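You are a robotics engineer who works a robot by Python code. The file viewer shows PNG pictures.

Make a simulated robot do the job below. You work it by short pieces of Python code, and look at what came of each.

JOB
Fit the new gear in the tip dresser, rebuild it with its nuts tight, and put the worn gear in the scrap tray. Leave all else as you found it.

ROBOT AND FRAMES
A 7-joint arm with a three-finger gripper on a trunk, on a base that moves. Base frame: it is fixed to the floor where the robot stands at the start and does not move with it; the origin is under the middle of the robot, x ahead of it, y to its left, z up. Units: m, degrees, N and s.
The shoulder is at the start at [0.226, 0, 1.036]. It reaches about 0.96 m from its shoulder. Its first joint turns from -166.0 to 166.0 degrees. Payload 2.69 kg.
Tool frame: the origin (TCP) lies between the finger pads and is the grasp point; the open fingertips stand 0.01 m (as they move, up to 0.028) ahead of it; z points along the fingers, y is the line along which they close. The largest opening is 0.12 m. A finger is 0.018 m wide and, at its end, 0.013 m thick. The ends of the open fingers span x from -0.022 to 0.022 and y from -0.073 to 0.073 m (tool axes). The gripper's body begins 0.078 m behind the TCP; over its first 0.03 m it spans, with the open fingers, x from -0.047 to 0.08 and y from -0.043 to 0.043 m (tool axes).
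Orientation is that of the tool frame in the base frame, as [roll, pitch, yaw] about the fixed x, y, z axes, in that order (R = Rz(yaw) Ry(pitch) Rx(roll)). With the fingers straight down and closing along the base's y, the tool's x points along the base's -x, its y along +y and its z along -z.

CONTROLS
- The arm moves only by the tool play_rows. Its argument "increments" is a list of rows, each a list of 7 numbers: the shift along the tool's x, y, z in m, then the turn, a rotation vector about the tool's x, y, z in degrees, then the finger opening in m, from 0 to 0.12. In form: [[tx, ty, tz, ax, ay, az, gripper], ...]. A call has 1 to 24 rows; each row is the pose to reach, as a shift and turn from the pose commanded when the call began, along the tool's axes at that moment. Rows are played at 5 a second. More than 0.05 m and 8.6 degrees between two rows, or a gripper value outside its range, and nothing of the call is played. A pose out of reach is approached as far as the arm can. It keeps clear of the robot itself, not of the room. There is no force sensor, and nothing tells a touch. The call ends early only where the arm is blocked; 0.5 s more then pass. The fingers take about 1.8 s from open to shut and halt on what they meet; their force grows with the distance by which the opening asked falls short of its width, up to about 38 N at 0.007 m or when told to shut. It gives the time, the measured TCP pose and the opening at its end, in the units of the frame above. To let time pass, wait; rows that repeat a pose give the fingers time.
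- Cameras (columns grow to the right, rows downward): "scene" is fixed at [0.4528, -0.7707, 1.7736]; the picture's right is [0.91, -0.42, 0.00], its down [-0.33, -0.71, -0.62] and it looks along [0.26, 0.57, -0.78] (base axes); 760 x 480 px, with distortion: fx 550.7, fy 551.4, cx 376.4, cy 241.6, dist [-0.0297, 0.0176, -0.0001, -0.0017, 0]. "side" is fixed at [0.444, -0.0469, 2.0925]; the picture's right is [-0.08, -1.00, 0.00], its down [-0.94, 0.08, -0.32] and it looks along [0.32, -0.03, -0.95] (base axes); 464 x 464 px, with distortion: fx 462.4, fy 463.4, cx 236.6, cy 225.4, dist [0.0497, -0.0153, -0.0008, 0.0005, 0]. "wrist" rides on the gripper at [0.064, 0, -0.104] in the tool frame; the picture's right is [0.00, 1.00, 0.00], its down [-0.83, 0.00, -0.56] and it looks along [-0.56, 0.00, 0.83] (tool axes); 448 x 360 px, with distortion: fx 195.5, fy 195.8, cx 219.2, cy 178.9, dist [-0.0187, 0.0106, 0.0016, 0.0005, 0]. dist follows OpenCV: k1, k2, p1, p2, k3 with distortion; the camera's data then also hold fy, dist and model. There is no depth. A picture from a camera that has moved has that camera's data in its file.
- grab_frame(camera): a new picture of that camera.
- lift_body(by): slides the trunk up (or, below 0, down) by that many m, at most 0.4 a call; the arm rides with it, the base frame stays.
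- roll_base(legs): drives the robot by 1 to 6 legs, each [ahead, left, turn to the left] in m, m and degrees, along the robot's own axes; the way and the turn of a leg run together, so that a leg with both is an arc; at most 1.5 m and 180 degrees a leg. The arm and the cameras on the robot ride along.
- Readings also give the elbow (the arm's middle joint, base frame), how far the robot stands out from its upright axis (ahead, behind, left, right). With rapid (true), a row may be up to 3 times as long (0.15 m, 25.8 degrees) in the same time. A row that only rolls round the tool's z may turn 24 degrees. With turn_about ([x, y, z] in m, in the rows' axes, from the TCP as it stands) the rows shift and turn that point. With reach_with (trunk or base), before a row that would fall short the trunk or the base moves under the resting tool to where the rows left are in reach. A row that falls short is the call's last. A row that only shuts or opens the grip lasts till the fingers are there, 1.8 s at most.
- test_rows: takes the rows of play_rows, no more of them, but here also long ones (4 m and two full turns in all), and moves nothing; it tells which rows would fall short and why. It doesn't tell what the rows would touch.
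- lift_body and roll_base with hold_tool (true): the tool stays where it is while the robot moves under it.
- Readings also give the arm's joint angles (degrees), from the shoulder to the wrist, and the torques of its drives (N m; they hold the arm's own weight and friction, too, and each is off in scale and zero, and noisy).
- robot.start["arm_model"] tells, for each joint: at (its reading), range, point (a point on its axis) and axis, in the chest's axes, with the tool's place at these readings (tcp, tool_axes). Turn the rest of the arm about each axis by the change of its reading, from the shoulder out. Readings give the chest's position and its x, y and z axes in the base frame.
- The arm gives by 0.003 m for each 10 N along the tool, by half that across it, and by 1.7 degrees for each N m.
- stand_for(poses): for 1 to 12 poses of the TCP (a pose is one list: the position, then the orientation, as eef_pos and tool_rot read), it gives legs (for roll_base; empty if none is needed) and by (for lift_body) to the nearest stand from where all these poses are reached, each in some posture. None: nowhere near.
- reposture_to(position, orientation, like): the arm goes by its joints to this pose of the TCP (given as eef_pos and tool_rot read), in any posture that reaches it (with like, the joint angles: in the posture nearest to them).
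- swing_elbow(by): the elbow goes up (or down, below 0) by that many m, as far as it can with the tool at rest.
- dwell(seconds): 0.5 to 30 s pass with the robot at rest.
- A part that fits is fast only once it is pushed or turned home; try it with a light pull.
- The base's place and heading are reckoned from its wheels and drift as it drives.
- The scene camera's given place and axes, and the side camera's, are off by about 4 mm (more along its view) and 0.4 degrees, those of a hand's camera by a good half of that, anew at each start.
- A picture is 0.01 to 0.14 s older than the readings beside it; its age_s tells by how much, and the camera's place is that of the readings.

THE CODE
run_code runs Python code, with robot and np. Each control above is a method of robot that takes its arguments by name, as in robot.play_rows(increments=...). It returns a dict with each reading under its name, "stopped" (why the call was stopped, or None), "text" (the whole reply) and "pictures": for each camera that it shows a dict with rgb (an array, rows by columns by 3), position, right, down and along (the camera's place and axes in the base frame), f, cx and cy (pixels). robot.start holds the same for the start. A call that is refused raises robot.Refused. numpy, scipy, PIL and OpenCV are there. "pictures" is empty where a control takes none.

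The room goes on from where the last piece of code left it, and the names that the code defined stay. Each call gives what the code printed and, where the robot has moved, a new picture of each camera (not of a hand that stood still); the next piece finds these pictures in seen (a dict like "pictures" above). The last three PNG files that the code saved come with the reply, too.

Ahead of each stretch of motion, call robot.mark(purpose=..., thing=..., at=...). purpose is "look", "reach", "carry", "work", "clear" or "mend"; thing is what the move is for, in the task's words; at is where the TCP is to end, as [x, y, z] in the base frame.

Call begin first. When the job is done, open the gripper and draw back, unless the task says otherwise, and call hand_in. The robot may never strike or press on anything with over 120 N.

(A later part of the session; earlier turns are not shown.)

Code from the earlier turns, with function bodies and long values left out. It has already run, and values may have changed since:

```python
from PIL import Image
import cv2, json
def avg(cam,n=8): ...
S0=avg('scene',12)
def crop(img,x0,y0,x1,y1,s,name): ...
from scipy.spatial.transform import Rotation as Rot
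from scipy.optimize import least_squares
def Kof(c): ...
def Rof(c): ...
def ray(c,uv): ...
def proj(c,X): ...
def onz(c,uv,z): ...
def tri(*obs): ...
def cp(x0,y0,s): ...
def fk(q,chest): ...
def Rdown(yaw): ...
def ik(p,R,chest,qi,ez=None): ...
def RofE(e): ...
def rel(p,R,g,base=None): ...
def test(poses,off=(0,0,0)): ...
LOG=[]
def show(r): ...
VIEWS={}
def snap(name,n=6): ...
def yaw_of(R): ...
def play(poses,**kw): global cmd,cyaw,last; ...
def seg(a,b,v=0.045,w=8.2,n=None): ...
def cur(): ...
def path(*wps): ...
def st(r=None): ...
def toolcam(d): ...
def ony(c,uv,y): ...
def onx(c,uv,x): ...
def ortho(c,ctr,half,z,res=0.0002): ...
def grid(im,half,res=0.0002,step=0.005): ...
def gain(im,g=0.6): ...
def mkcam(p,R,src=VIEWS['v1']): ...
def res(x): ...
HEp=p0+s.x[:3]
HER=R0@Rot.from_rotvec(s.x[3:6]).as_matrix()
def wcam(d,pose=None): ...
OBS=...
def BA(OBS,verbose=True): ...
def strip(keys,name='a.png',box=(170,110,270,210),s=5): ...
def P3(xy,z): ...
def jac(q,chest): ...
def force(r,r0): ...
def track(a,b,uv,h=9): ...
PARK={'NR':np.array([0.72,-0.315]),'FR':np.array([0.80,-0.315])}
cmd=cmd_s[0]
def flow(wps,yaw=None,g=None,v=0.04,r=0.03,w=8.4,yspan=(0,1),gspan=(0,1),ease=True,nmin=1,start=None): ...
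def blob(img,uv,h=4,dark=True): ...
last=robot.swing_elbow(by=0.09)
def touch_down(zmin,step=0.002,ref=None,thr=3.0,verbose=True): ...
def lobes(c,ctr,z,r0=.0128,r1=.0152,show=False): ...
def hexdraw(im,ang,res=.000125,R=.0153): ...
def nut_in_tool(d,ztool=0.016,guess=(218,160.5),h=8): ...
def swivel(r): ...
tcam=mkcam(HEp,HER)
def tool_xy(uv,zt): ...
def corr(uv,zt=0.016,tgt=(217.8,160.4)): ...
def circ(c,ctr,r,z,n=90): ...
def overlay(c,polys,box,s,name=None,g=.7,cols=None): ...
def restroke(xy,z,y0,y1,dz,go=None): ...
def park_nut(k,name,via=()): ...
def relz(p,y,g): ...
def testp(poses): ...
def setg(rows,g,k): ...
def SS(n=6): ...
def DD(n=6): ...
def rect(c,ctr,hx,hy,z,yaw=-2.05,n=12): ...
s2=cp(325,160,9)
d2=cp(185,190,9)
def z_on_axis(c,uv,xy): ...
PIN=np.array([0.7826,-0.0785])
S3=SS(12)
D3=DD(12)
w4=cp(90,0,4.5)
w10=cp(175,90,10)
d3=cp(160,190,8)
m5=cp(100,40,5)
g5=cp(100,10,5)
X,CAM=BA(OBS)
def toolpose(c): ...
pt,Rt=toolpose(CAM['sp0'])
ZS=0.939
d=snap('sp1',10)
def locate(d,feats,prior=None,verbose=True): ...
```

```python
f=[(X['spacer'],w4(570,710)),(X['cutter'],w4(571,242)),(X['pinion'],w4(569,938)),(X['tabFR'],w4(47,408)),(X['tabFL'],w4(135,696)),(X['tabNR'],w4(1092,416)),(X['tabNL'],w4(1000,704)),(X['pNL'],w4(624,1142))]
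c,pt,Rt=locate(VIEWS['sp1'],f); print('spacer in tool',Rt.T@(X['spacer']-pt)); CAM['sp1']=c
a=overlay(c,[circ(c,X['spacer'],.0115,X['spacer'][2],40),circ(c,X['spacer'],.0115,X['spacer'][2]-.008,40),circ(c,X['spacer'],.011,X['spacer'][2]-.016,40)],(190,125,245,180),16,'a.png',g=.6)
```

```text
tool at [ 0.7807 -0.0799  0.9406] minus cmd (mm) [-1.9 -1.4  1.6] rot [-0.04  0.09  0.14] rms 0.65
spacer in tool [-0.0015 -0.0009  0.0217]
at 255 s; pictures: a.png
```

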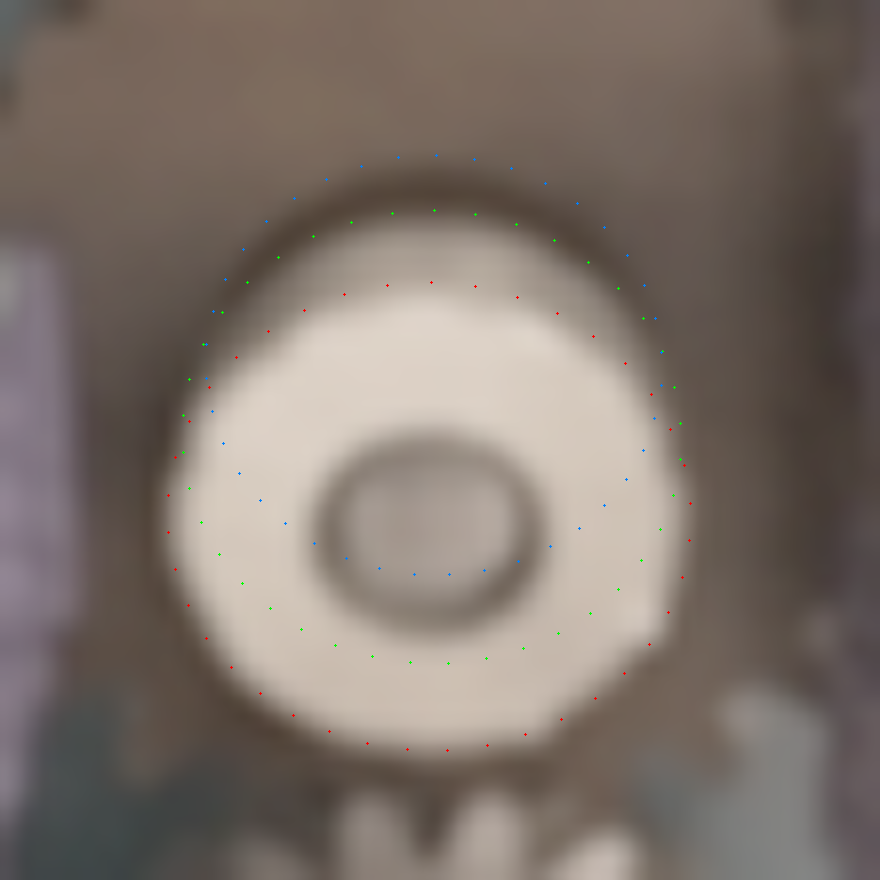

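```python
PIN=np.array([0.7835,-0.0770]); GS=0.012
FP=[('spacer',w4(570,710)),('cutter',w4(571,242)),('tabFR',w4(47,408)),('tabFL',w4(135,696)),('tabNR',w4(1092,416)),('tabNL',w4(1000,704))]
def relocate(d,ref,FP,h=8,verbose=True):
    """track features of a located reference view into d"""
    Xs=[X[k] if isinstance(k,str) else k for k,_ in FP]; U=np.array([u for _,u in FP],np.float32)
    guess=U+proj(wcam(d,cmd),Xs)-proj(wcam(ref,ref['cmd']),Xs)
    A=cv2.cvtColor(ref['rgb'],cv2.COLOR_RGB2GRAY).astype(np.float32);B=cv2.cvtColor(d['rgb'],cv2.COLOR_RGB2GRAY).astype(np.float32)
    out=[]
    for Xi,u,g in zip(Xs,U,guess):
        T=cv2.getRectSubPix(A,(2*h+1,2*h+1),tuple(map(float,u))); s=7
        W=cv2.getRectSubPix(B,(2*(h+s)+1,2*(h+s)+1),tuple(map(float,g)))
        T=cv2.resize(T,None,fx=5,fy=5,interpolation=cv2.INTER_CUBIC);W=cv2.resize(W,None,fx=5,fy=5,interpolation=cv2.INTER_CUBIC)
        R=cv2.matchTemplate(W,T,cv2.TM_CCOEFF_NORMED); _,mx,_,loc=cv2.minMaxLoc(R)
        if mx>.8: out.append((Xi,g+np.array(loc)/5-s))
    if verbose: print(len(out),'of',len(FP),'features')
    return locate(d,out,verbose=verbose)
play([(P3(PIN,ZS),88,.036)]); st(); d=snap('sp2'); FREE_R=last
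c,pt,Rt=relocate(d,VIEWS['sp1'],FP); e=Rt.T@(X['spacer']-pt); print('spacer in tool',e)
if abs(e[0])<.0011 and abs(e[1])<.0012:
    play([(P3(PIN,ZS),88,GS)]); st(); print(force(last,FREE_R)); d=snap('sp3'); c,pt,Rt=relocate(d,VIEWS['sp1'],FP[1:]); CAM['sp3']=c
    robot.mark(purpose='carry',thing='spacer',at=[0.92,-0.10,0.876])
    play(seg(cur(),(P3(PIN,ZS+.015),88,GS),n=3)); st(); print(force(last,FREE_R)); d=snap('sp4'); c,pt,Rt=relocate(d,VIEWS['sp0'],[('cutter',w4(570,241)),('tabFR',w4(122,382)),('tabFL',w4(188,636)),('tabNR',w4(1015,390)),('tabNL',w4(948,645))]); CAM['sp4']=c
    strip(['sp3','sp4'],box=(175,100,265,200),s=8)
    crop(gain(SS()['rgb'],.8),350,180,410,240,16,'b.png')
```

```text
t 255.2 pos [0.7836, -0.0768, 0.941] err mm [0.1 0.2 2. ] yaw 88 rot err [0.  0.  0.2] g 0.036 q7 8.4 tau [-0.07, 12.67, -8.05, -3.43, -0.03, 0.02, -0.05]
6 of 6 features
tool at [ 0.7817 -0.0779  0.9406] minus cmd (mm) [-1.8 -0.9  1.6] rot [-0.14 -0.97 -0.31] rms 2.76
spacer in tool [0.0005 0.0003 0.0217]
t 256.6 pos [0.7836, -0.0768, 0.9409] err mm [0.1 0.2 1.9] yaw 88 rot err [0.  0.  0.2] g 0.0207 q7 8.5 tau [0.1, 13.53, -8.36, -2.98, 0.03, -0.1, -0.09]
[-0.2 -0.4  0.5]
4 of 5 features
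tool at [ 0.7813 -0.078   0.9406] minus cmd (mm) [-2.2 -1.   1.6] rot [-0.1  -1.17 -0.26] rms 2.66
t 257.7 pos [0.7817, -0.0779, 0.9555] err mm [-1.8 -0.9  1.5] yaw 88.0 rot err [0.  0.  0.2] g 0.0207 q7 8.7 tau [-0.17, 13.31, -8.36, -3.51, 0.02, 0.02, -0.03]
[0.1 0.1 1.2]
4 of 5 features
tool at [ 0.7813 -0.0792  0.9559] minus cmd (mm) [-2.2 -2.2  1.9] rot [ 0.26 -0.31 -0.01] rms 2.04
at 258 s; pictures: scene, wrist, side, a.png, b.png
```

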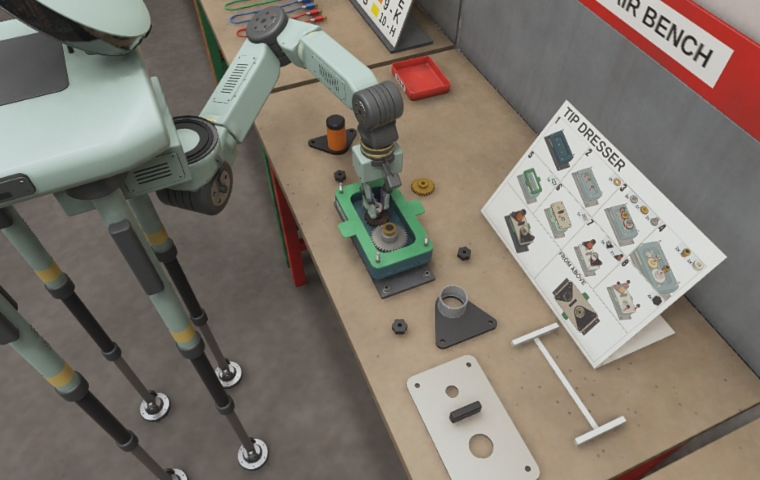

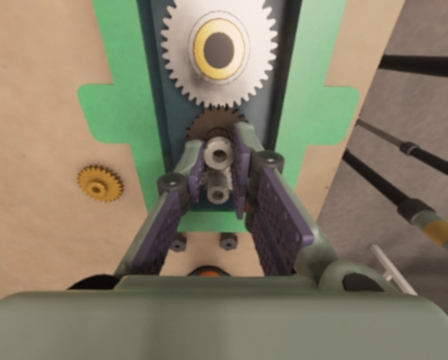

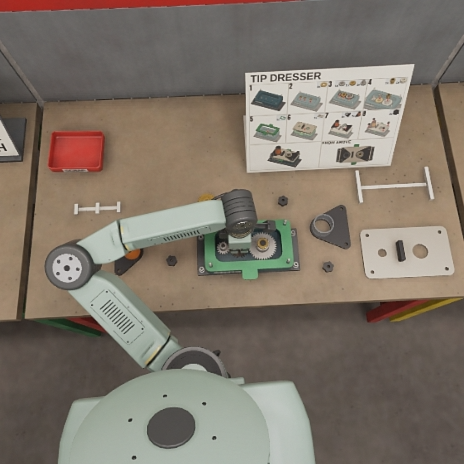

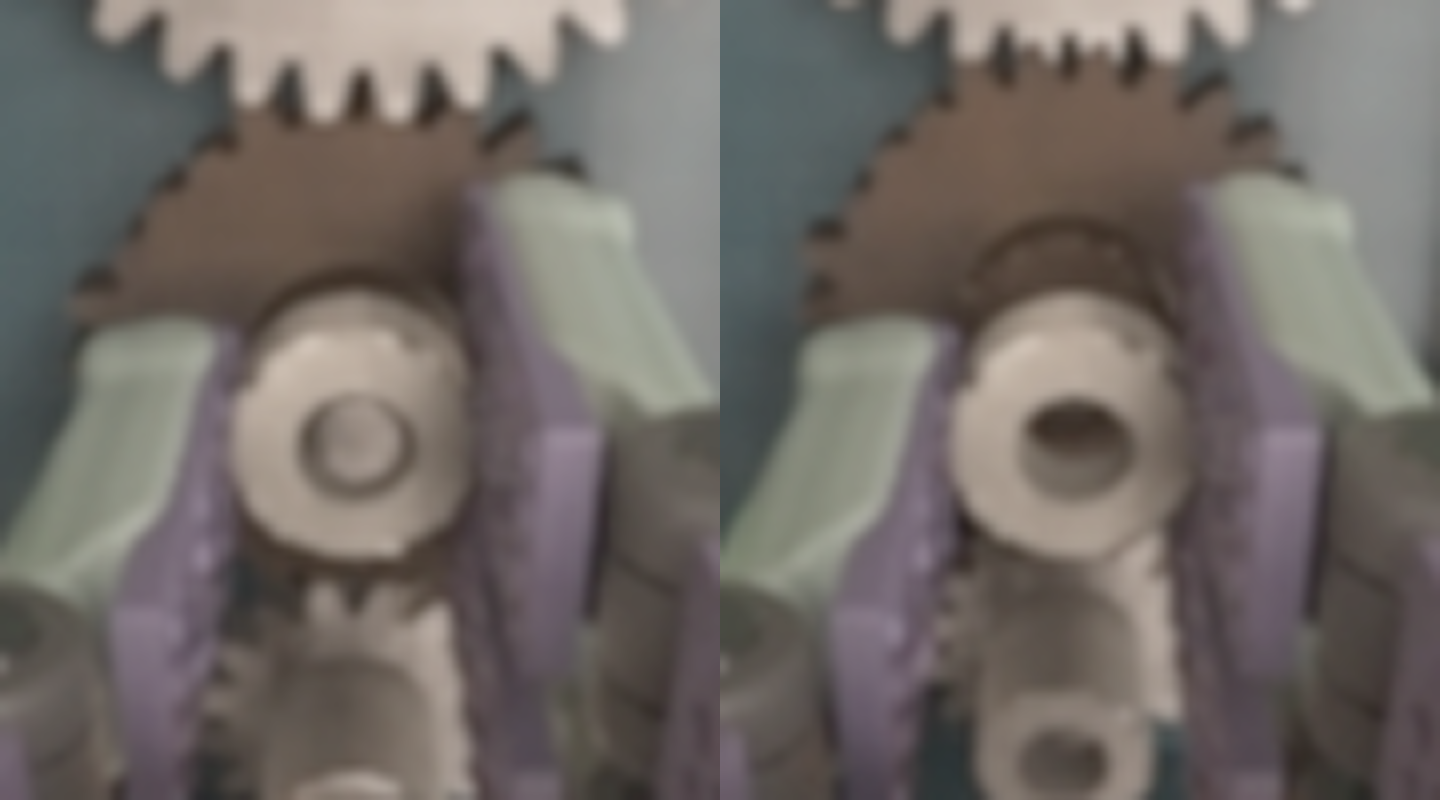

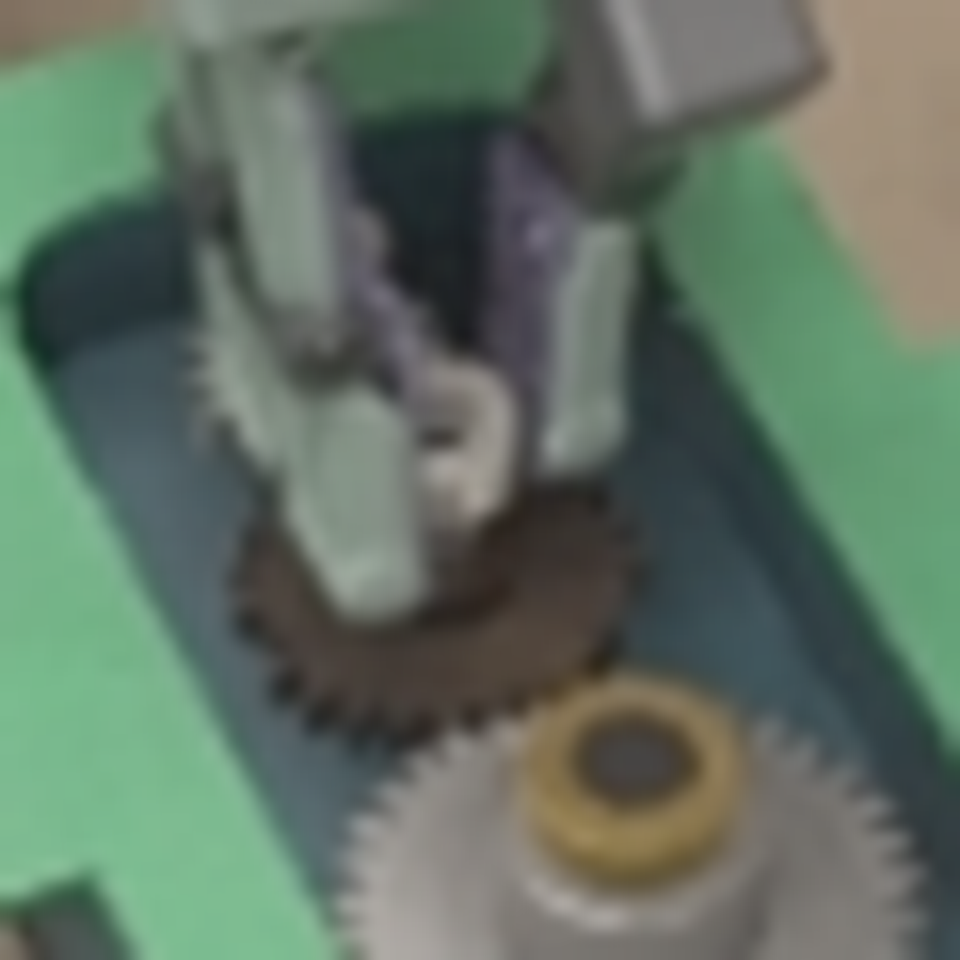

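```python
PARK['S']=np.array([0.94,-0.11])
rows=flow([P3(PIN,0.985),P3(PARK['S'],0.985),P3(PARK['S'],0.888)],r=[0.025,0.035],v=0.035)
rows+=seg(rows[-1],(P3(PARK['S'],0.880),88,GS),n=2)
play(rows); st(); ref=last; print(last['elbow'])
print(touch_down(0.872,0.002,ref)); snap('sp5')
strip(['sp4','sp5'],box=(175,100,265,200),s=8)
```

```text
t 260.3 pos [0.9387, -0.1102, 0.8793] err mm [-1.3 -0.2 -0.7] yaw 88.0 rot err [0.  0.1 0.3] g 0.0207 q7 24.5 tau [-0.35, 18.71, -10.38, -1.61, -0.05, -0.08, -0.02]
[0.7666, 0.2092, 1.1018]
z 0.878 read [0.938, -0.1099, 0.8797] F [ 0.1 -0.4 -0.5]
z 0.876 read [0.938, -0.1099, 0.8792] F [ 1.   1.6 -5. ]
True
at 261 s; pictures: scene, wrist, side, a.png
```

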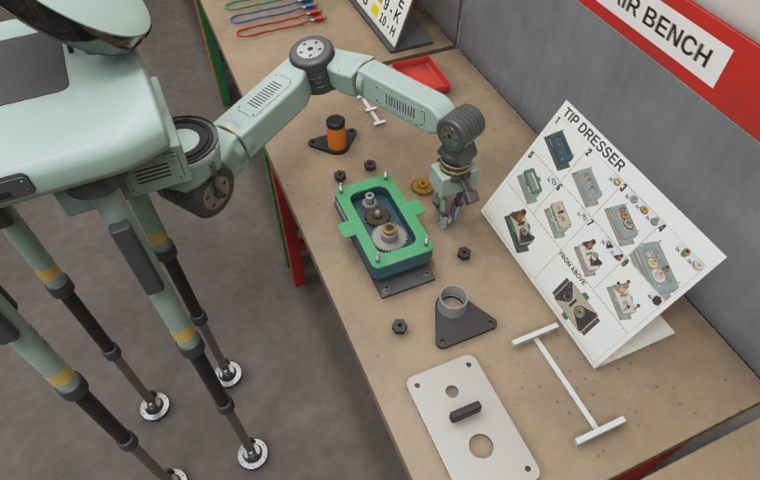

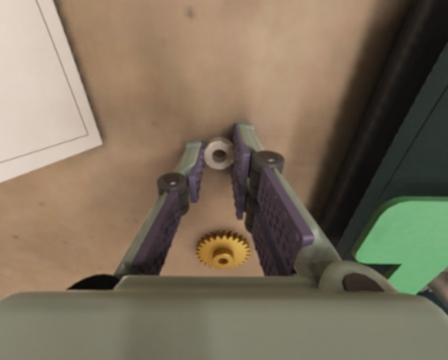

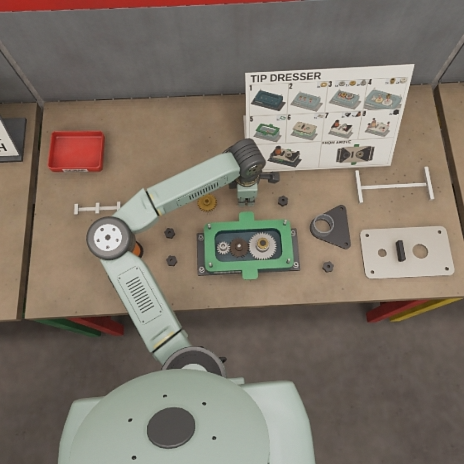

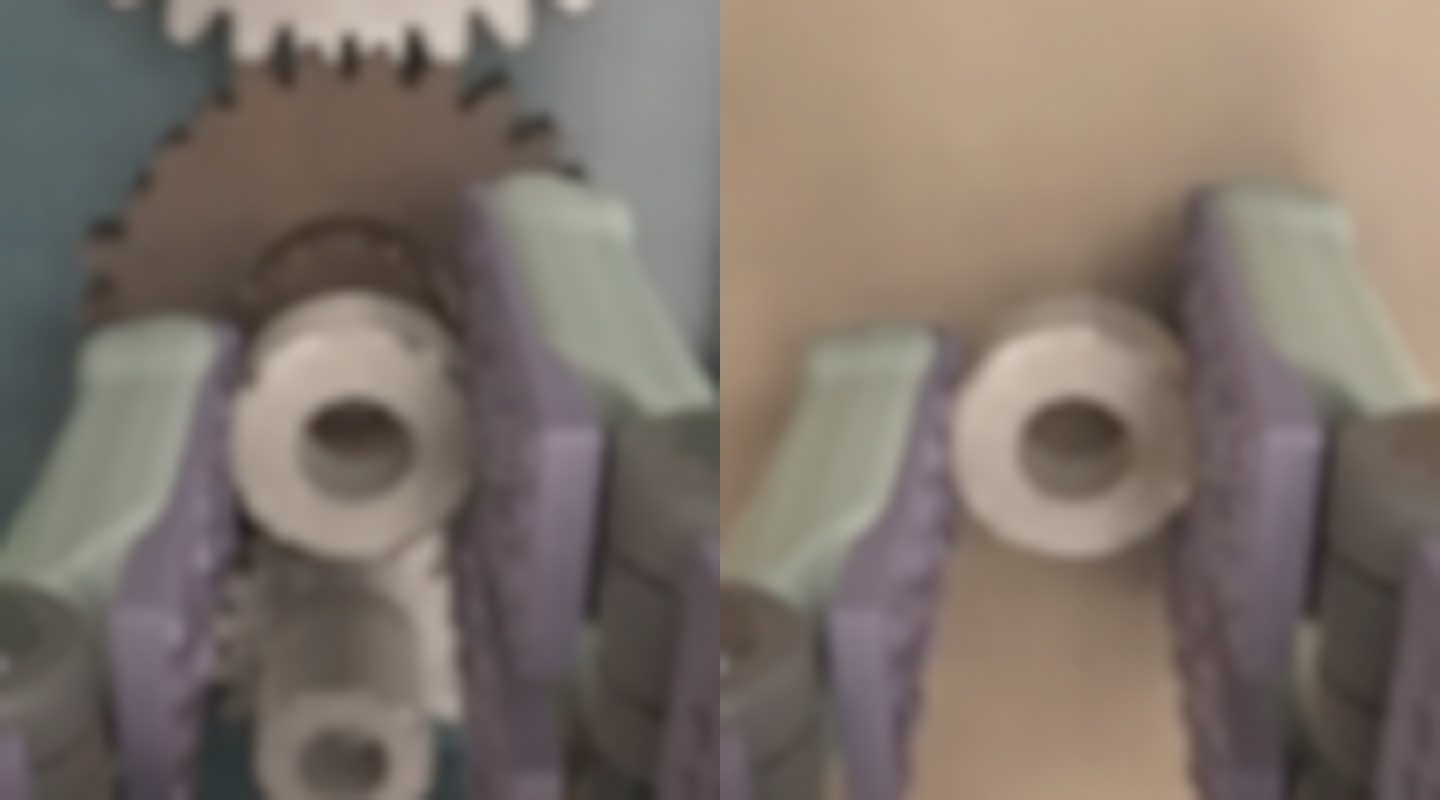

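```python
robot.mark(purpose='clear',thing='spacer',at=[*PARK['S'],0.92])
play([(P3(PARK['S'],.8772),88,GS),(P3(PARK['S'],.8772),88,.036)]); snap('sp6')
PIN=np.array([0.7835,-0.0772]); ZW=0.931
robot.mark(purpose='reach',thing='worn gear',at=[*PIN,ZW])
rows=seg(cur(),(P3(PARK['S'],0.895),88,.036),n=1)
rows+=flow([P3(PARK['S'],0.985),P3(PIN,0.985),P3(PIN,0.945)],r=[0.035,0.025],v=0.035,start=rows[-1])
rows+=[(P3(PIN,0.937),88,.036),(P3(PIN,ZW+.002),88,.036),(P3(PIN,ZW),88,.036)]
play(rows); st(); d=snap('w0',10); FREE_R=last
def chan(img): 
    f=img.astype(np.float32); return np.dstack([f.mean(2),3*(f[...,1]-f[...,0]),2*(f[...,2]-f[...,0])])
def relocate(d,ref,FP,h=7,verbose=True,s=7,thr=.85):
    Xs=[X[k] if isinstance(k,str) else k for k,_ in FP]; U=np.array([u for _,u in FP],np.float32)
    guess=U+proj(wcam(d,cmd),Xs)-proj(wcam(ref,ref['cmd']),Xs)
    A=chan(ref['rgb']);B=chan(d['rgb']); out=[]
    for i,(Xi,u,g) in enumerate(zip(Xs,U,guess)):
        hh=20 if isinstance(FP[i][0],str) and FP[i][0]=='cutter' else h
        sub=lambda I,n,c: np.dstack([cv2.getRectSubPix(np.ascontiguousarray(I[...,j]),(n,n),tuple(map(float,c))) for j in range(3)])
        T=cv2.resize(sub(A,2*hh+1,u),None,fx=5,fy=5,interpolation=cv2.INTER_CUBIC);W=cv2.resize(sub(B,2*(hh+s)+1,g),None,fx=5,fy=5,interpolation=cv2.INTER_CUBIC)
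        R=cv2.matchTemplate(W,T,cv2.TM_CCOEFF_NORMED); _,mx,_,loc=cv2.minMaxLoc(R)
        if mx>thr: out.append((Xi,g+np.array(loc)/5-s))
    if verbose: print(len(out),'of',len(FP),'features')
    return locate(d,out,verbose=verbose)
FPH=FP[1:]+[('pinion',w4(569,938))]
c,pt,Rt=relocate(d,VIEWS['sp1'],FPH); CAM['w0']=c; HUB=np.array([*X['spacer'][:2],0.911]); print('hub in tool',Rt.T@(HUB-pt))
overlay(c,[circ(c,HUB,.011,.911,40),circ(c,HUB,.011,.904,40),circ(c,HUB,.0045,.918,20)],(175,105,265,195),10,'a.png',g=.55)
crop(gain(SS()['rgb'],.6),350,180,410,240,16,'b.png')
```

```text
t 265.8 pos [0.7814, -0.0771, 0.9337] err mm [-2.1  0.1  2.7] yaw 88 rot err [-0.1  0.   0.4] g 0.0355 q7 7.9 tau [-0.66, 12.69, -5.8, -1.49, -0.13, -0.43, -0.14]
6 of 6 features
tool at [ 0.7814 -0.0784  0.9339] minus cmd (mm) [-2.1 -1.2  2.9] rot [-0.12 -0.16  0.11] rms 0.85
hub in tool [ 0.     -0.0003  0.0229]
at 266 s; pictures: scene, wrist, side, a.png, b.png
```

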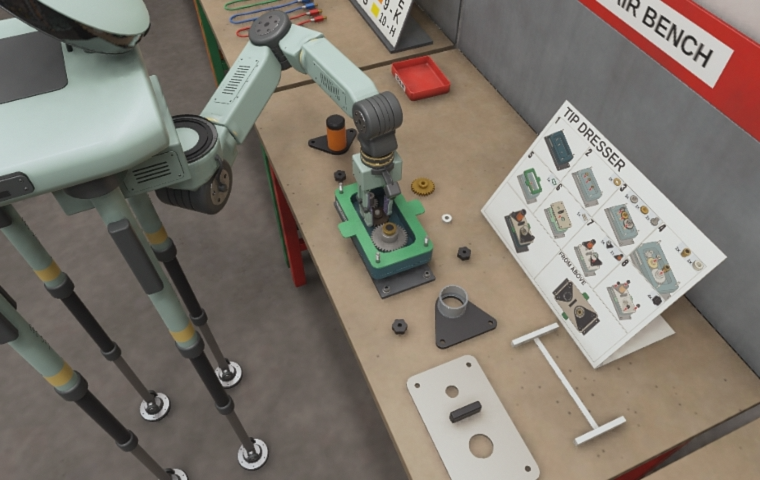

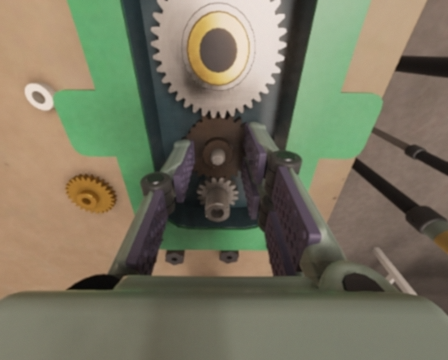

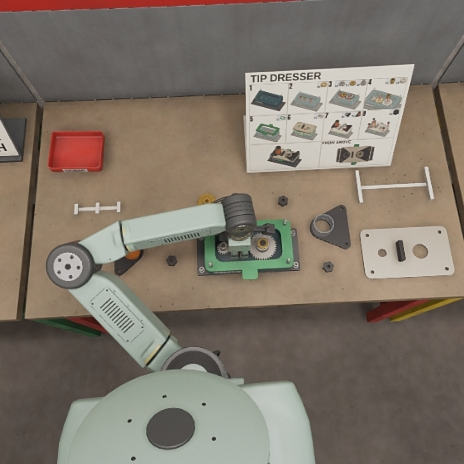

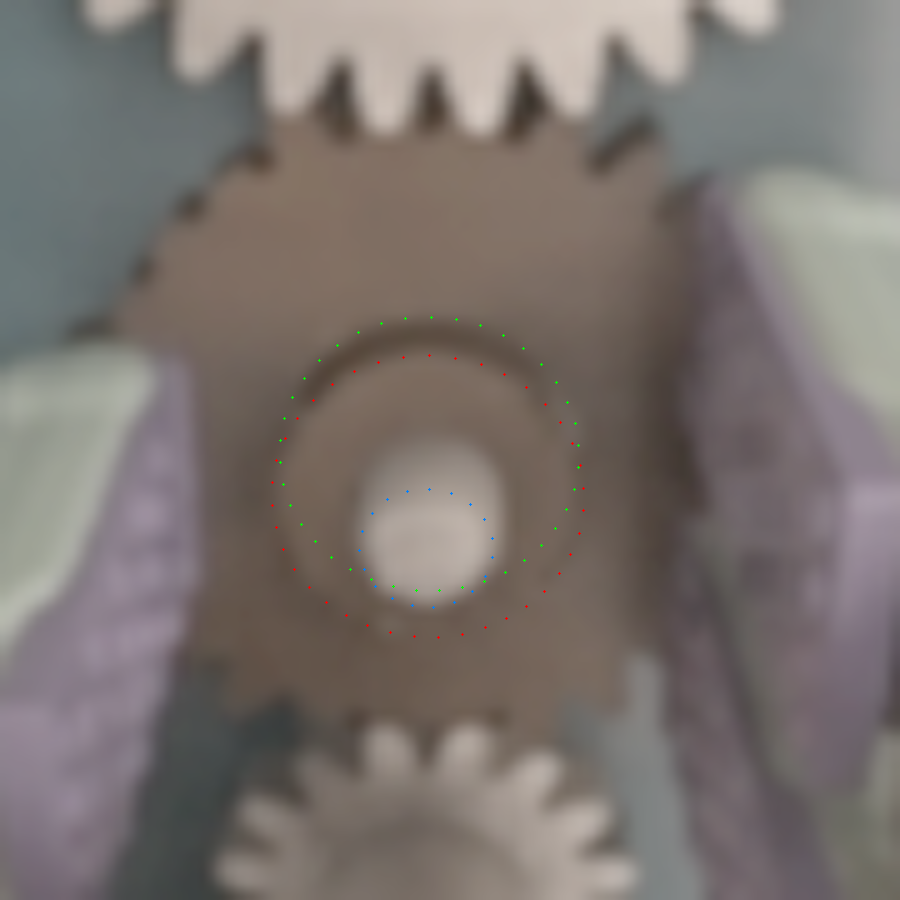

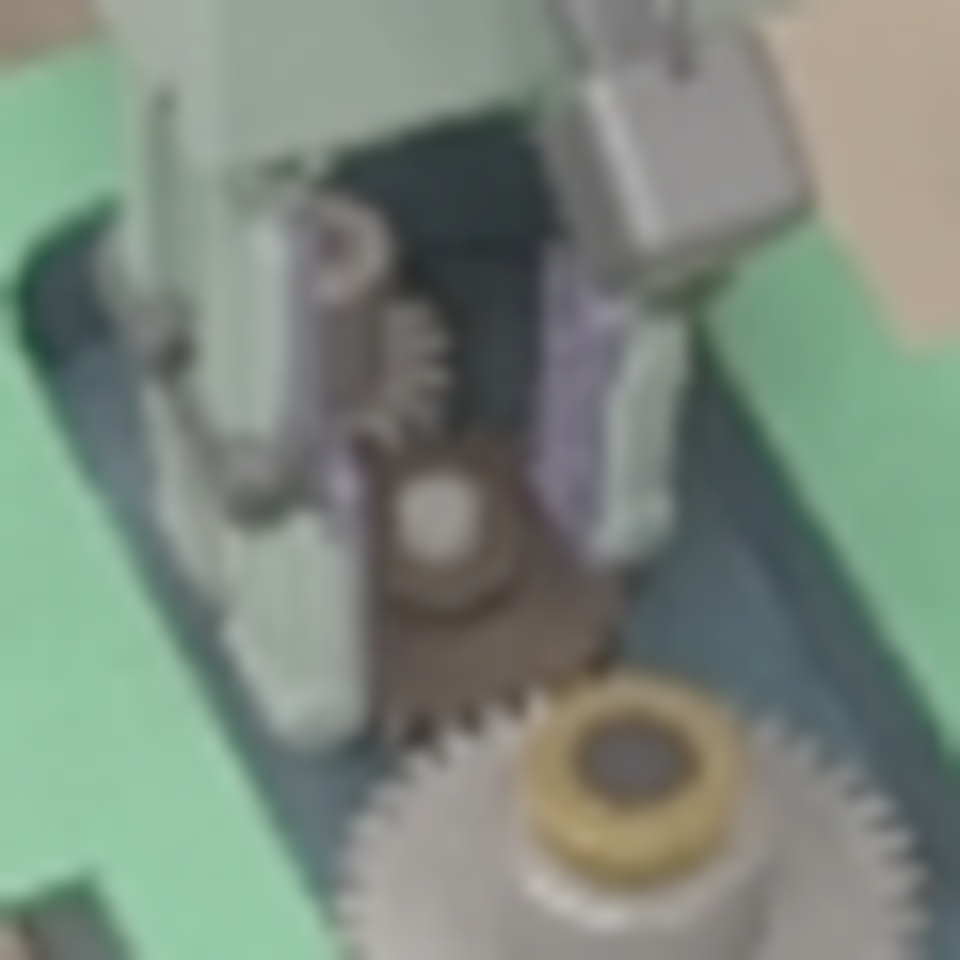

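```python
REF88=LOG[-1][3]
for l in LOG[::-1]:
    if abs(l[0][2]-0.939)<1e-6 and l[2]==.036: REF88=l[3]; break
print(force(last,REF88))
ZW=0.9332
play([(P3(PIN,ZW),88,.036),(P3(PIN,ZW),88,GS)]); st(); print(force(last,REF88)); d=snap('w1',10)
c,pt,Rt=relocate(d,VIEWS['sp1'],FPH); CAM['w1']=c; print('hub in tool',Rt.T@(HUB-pt))
robot.mark(purpose='carry',thing='worn gear',at=[1.09,0.34,0.885])
play(seg(cur(),(P3(PIN,ZW+.008),88,GS),n=3)); st(); F=force(last,REF88); print(F); snap('w2')
if F[2]<8:
    play(seg(cur(),(P3(PIN,ZW+.029),88,GS),n=3)); st(); print(force(last,REF88)); d=snap('w3',10)
    FP0=[('cutter',w4(570,241)),('tabFR',w4(122,382)),('tabFL',w4(188,636)),('tabNR',w4(1015,390)),('tabNL',w4(948,645))]
    c,pt,Rt=relocate(d,VIEWS['sp0'],FP0); CAM['w3']=c
    strip(['w1','w3'],box=(170,95,270,205),s=7)
    crop(gain(SS()['rgb'],.6),350,180,410,240,16,'b.png')
```

```text
[-0.8 -1.1 -8. ]
t 267.1 pos [0.7824, -0.0777, 0.9341] err mm [-1.1 -0.5  0.9] yaw 88 rot err [-0.  -0.   0.3] g 0.0205 q7 7.9 tau [-0.4, 12.99, -7.84, -1.98, -0.43, -0.04, -0.06]
[-2.2 -0.  -1.2]
6 of 6 features
tool at [ 0.7821 -0.0789  0.9337] minus cmd (mm) [-1.4 -1.7  0.5] rot [-0.16 -0.24  0.09] rms 0.76
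hub in tool [-0.0004  0.0005  0.0227]
t 268.2 pos [0.783, -0.0786, 0.9409] err mm [-0.5 -1.4 -0.3] yaw 88.0 rot err [-0.  -0.   0.3] g 0.0205 q7 8.0 tau [-0.29, 13.5, -9.58, -3.01, 0.1, -0.22, -0.08]
[-0.2 -0.7  3. ]
t 269.2 pos [0.7852, -0.078, 0.9625] err mm [ 1.7 -0.8  0.3] yaw 88.0 rot err [-0.  -0.   0.3] g 0.0205 q7 8.6 tau [-0.11, 13.96, -8.87, -3.57, -0.02, 0.05, -0.11]
[-0.2  0.3  3.1]
5 of 5 features
tool at [ 0.7839 -0.0802  0.9619] minus cmd (mm) [ 0.4 -3.  -0.3] rot [-0.08 -0.09  0.15] rms 0.49
at 269 s; pictures: scene, wrist, side, a.png, b.png
```

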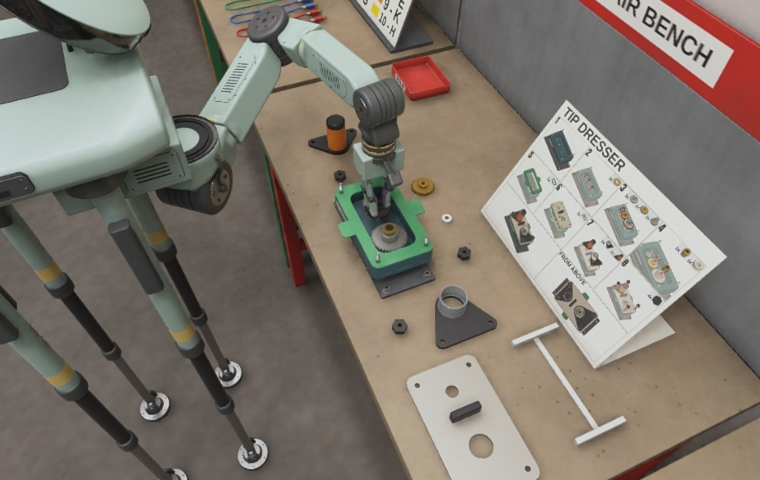

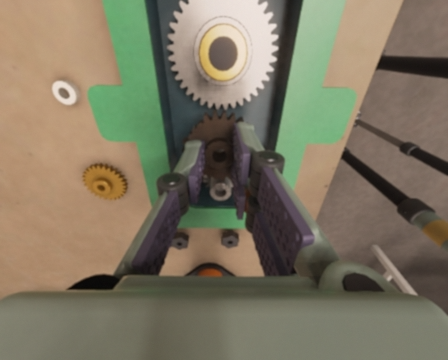

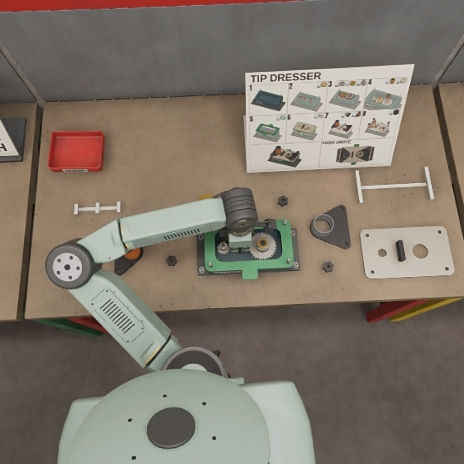

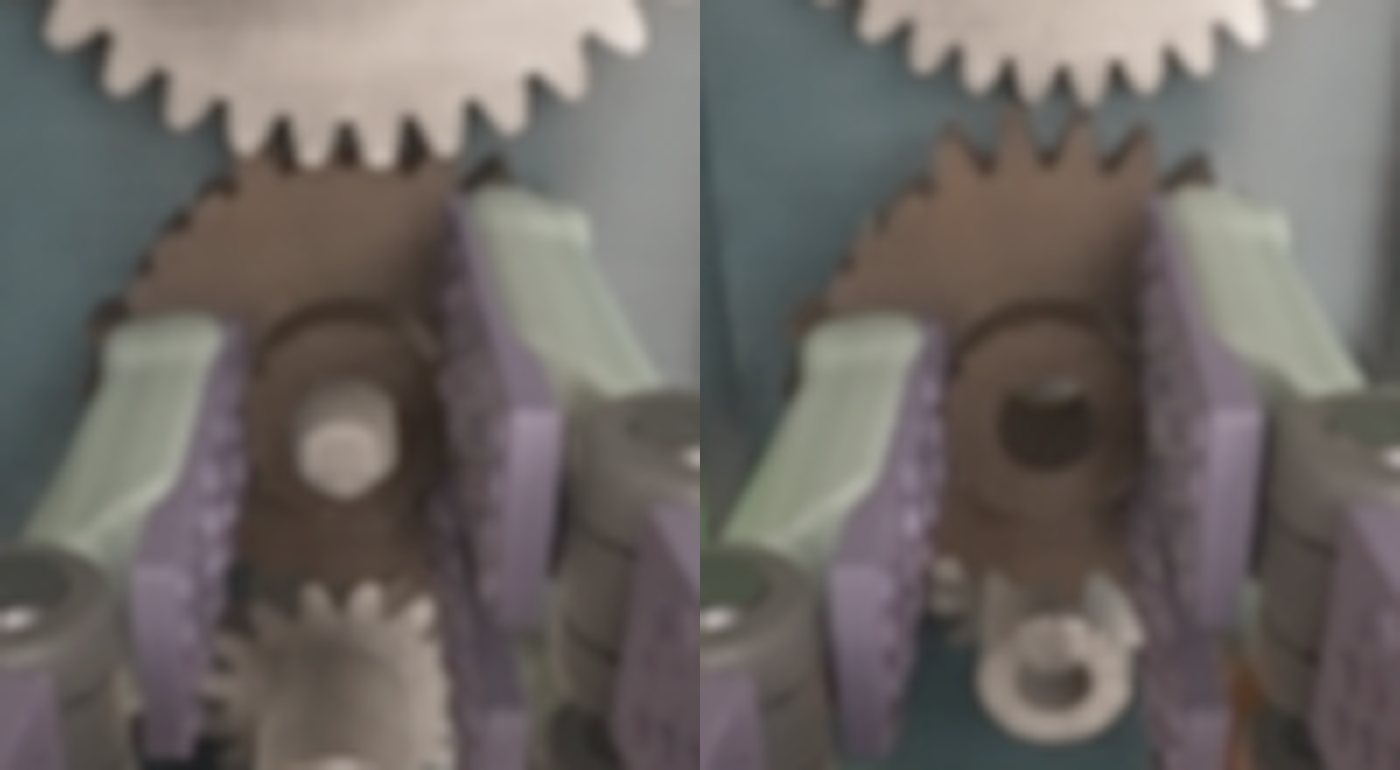

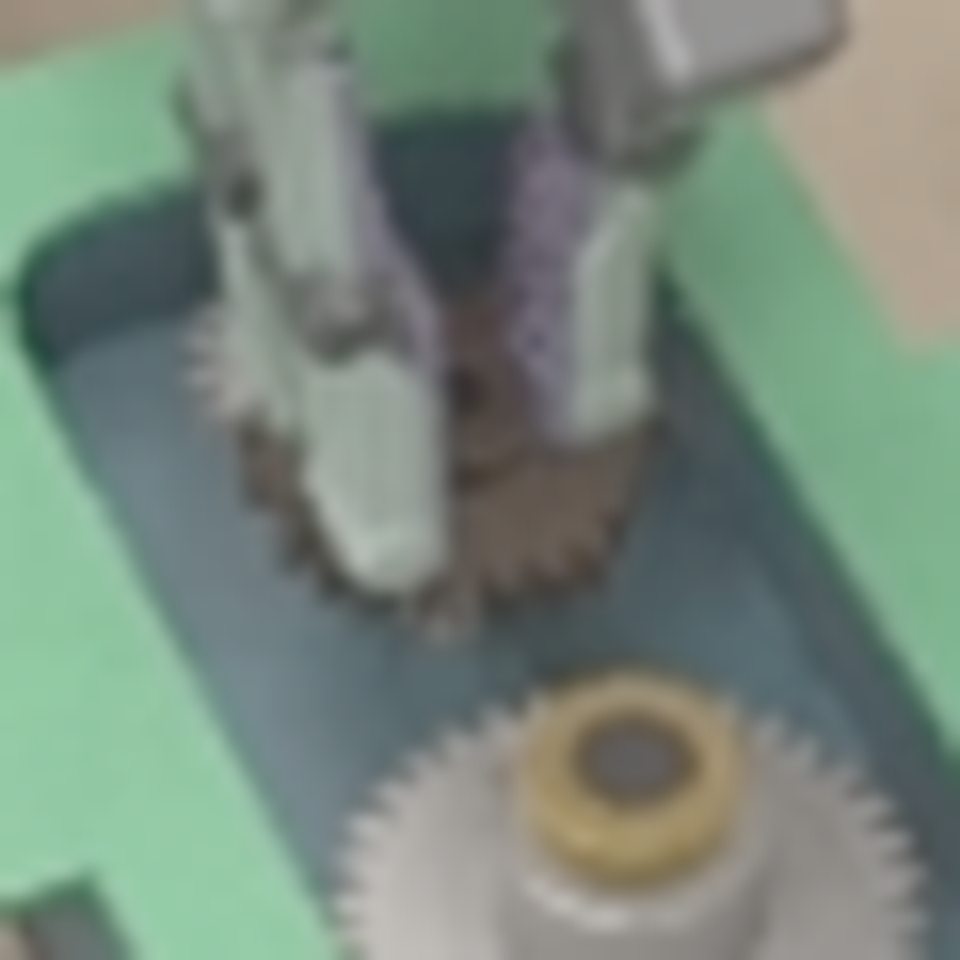

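```python
play(seg(cur(),(P3(PIN,1.0),88,GS),n=3)); st(); print(force(last,REF88)); d=snap('w4',10)
for k in 'SD': pass
S4=SS(12)
a=overlay(S4,[circ(S4,HUB,.0045,.918,20),circ(S4,HUB,.01,.896,30)],(352,180,408,240),12,g=.6)
b=overlay(S4,[],(352,180,408,240),12,g=.6)
Image.fromarray(np.hstack([a,b])).save('a.png')
strip(['w4'],'b.png',box=(170,70,270,205),s=8)
crop(S0['rgb'],565,155,660,255,10,'c.png')
```

```text
t 270.2 pos [0.781, -0.0773, 0.9994] err mm [-2.5 -0.1 -0.6] yaw 88.0 rot err [-0.1 -0.1  0.3] g 0.0205 q7 9.5 tau [-0.3, 13.75, -8.08, -4.21, -0.01, 0.03, -0.15]
[0.5 0.3 2.3]
at 270 s; pictures: scene, wrist, side, a.png, b.png, c.png
```

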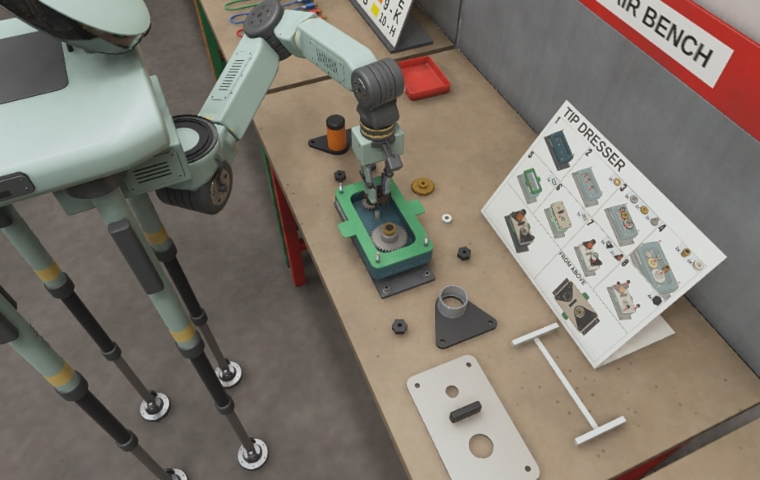

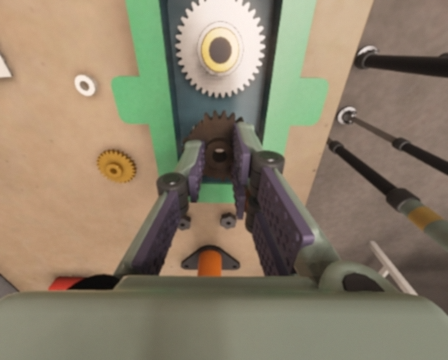

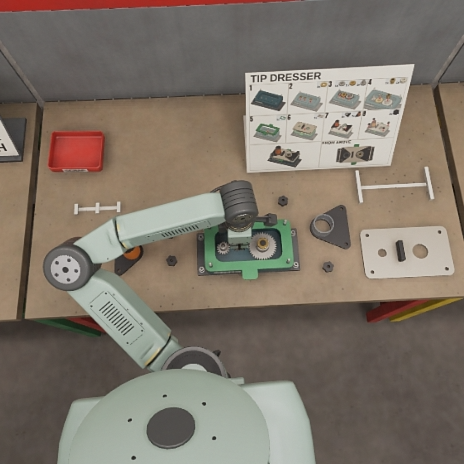

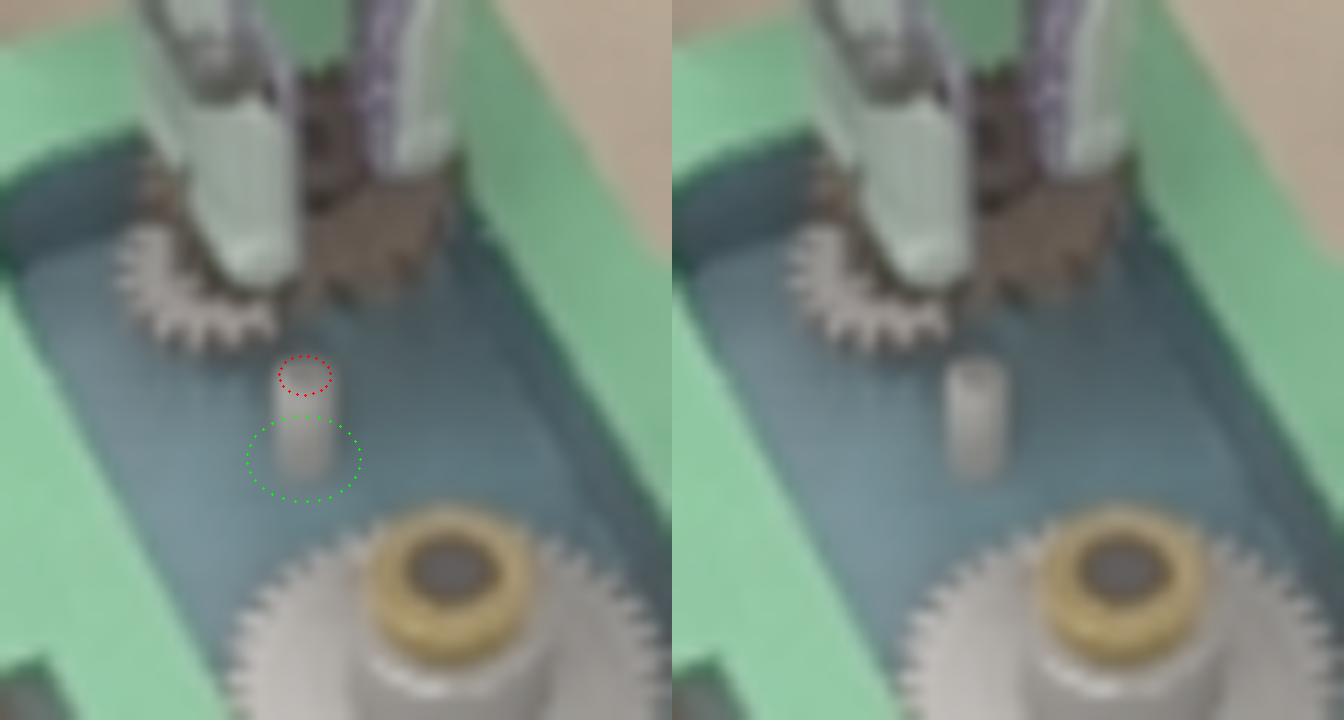

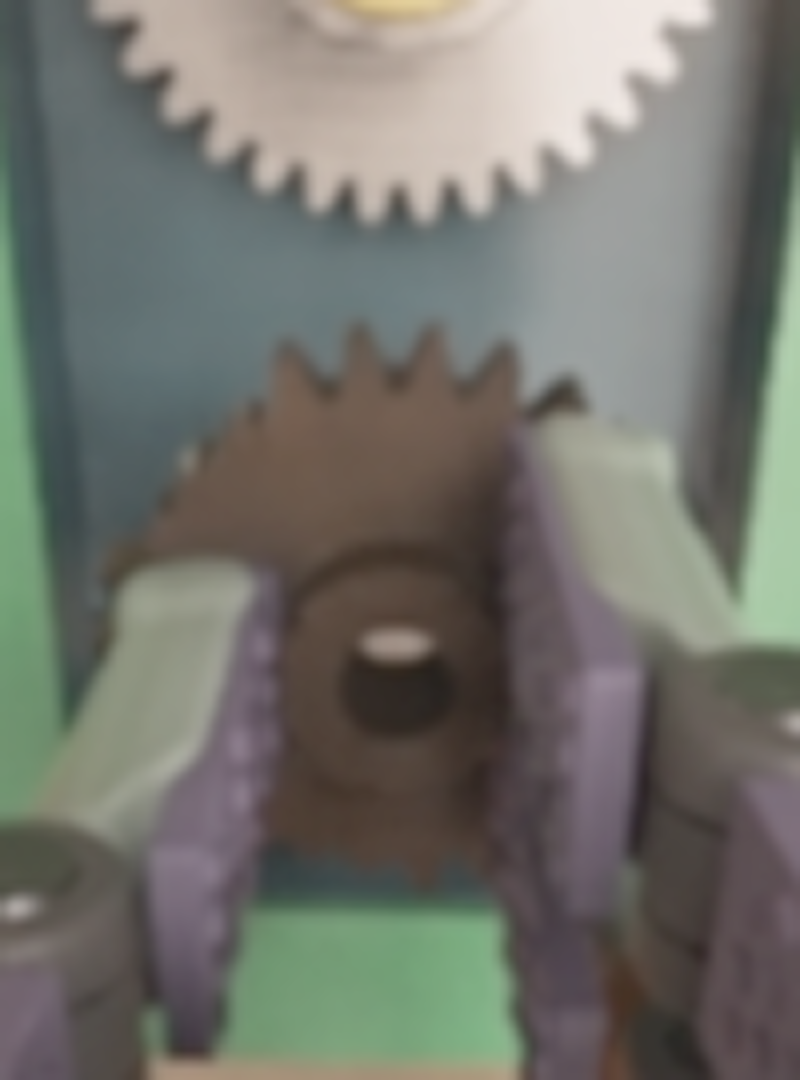

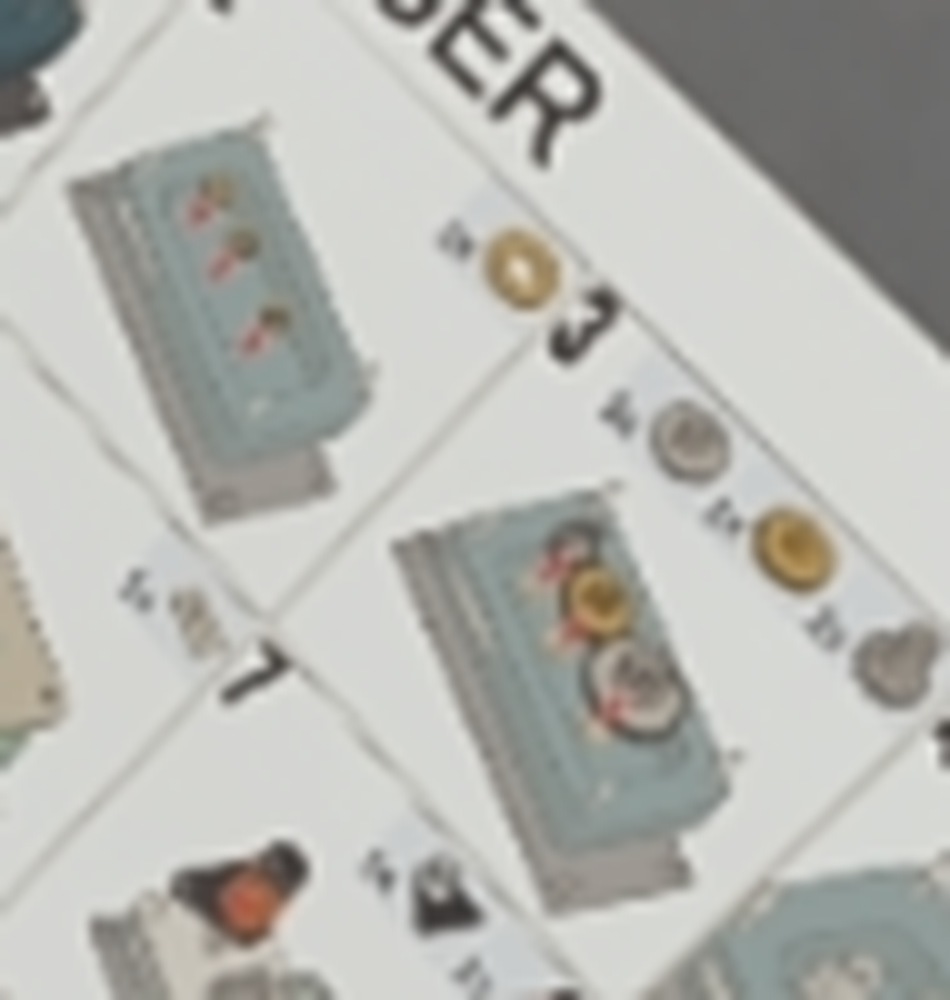

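```python
D4=DD(12); crop(gain(D4['rgb'],.6),200,215,300,275,12,'a.png')
d=snap('w4',30)
Image.fromarray(np.hstack([cv2.resize(gain(VIEWS[k]['rgb'],.45)[142:168,207:233],None,fx=24,fy=24,interpolation=cv2.INTER_LANCZOS4) for k in('w3','w4')])).save('b.png')
for v in range(146,165): print(v,d['rgb'][v,218:221].mean(0).round(0),VIEWS['w3']['rgb'][v,218:221].mean(0).round(0))
for z in (.0227,.0375,.039,.04): print(z,proj(tcam,[(-.0004+s*.005,0.0008,z) for s in(1,-1)])[:,1])
crop(gain(S4['rgb'],.6),330,170,440,275,10,'c.png')
```

```text
146 [55. 40. 32.] [58. 44. 36.]
147 [55. 39. 31.] [55. 42. 34.]
148 [79. 63. 54.] [54. 43. 36.]
149 [118. 100.  90.] [54. 45. 39.]
150 [133. 115. 104.] [52. 45. 40.]
151 [115.  99.  88.] [47. 41. 36.]
152 [71. 59. 49.] [38. 32. 26.]
153 [33. 25. 18.] [29. 22. 17.]
154 [24. 18. 14.] [25. 19. 15.]
155 [24. 19. 16.] [24. 19. 16.]
156 [24. 19. 16.] [24. 19. 16.]
157 [24. 20. 16.] [25. 20. 17.]
158 [24. 20. 16.] [26. 20. 17.]
159 [25. 20. 16.] [26. 21. 17.]
160 [25. 19. 16.] [27. 20. 17.]
161 [29. 22. 18.] [31. 24. 19.]
162 [40. 31. 26.] [42. 33. 27.]
163 [50. 39. 33.] [53. 42. 35.]
164 [53. 41. 35.] [56. 44. 37.]
0.0227 [148.9214 161.663 ]
0.0375 [140.5404 152.5476]
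0.039 [139.769  151.7054]
0.04 [139.2619 151.1516]
at 270 s; pictures: a.png, b.png, c.png
```

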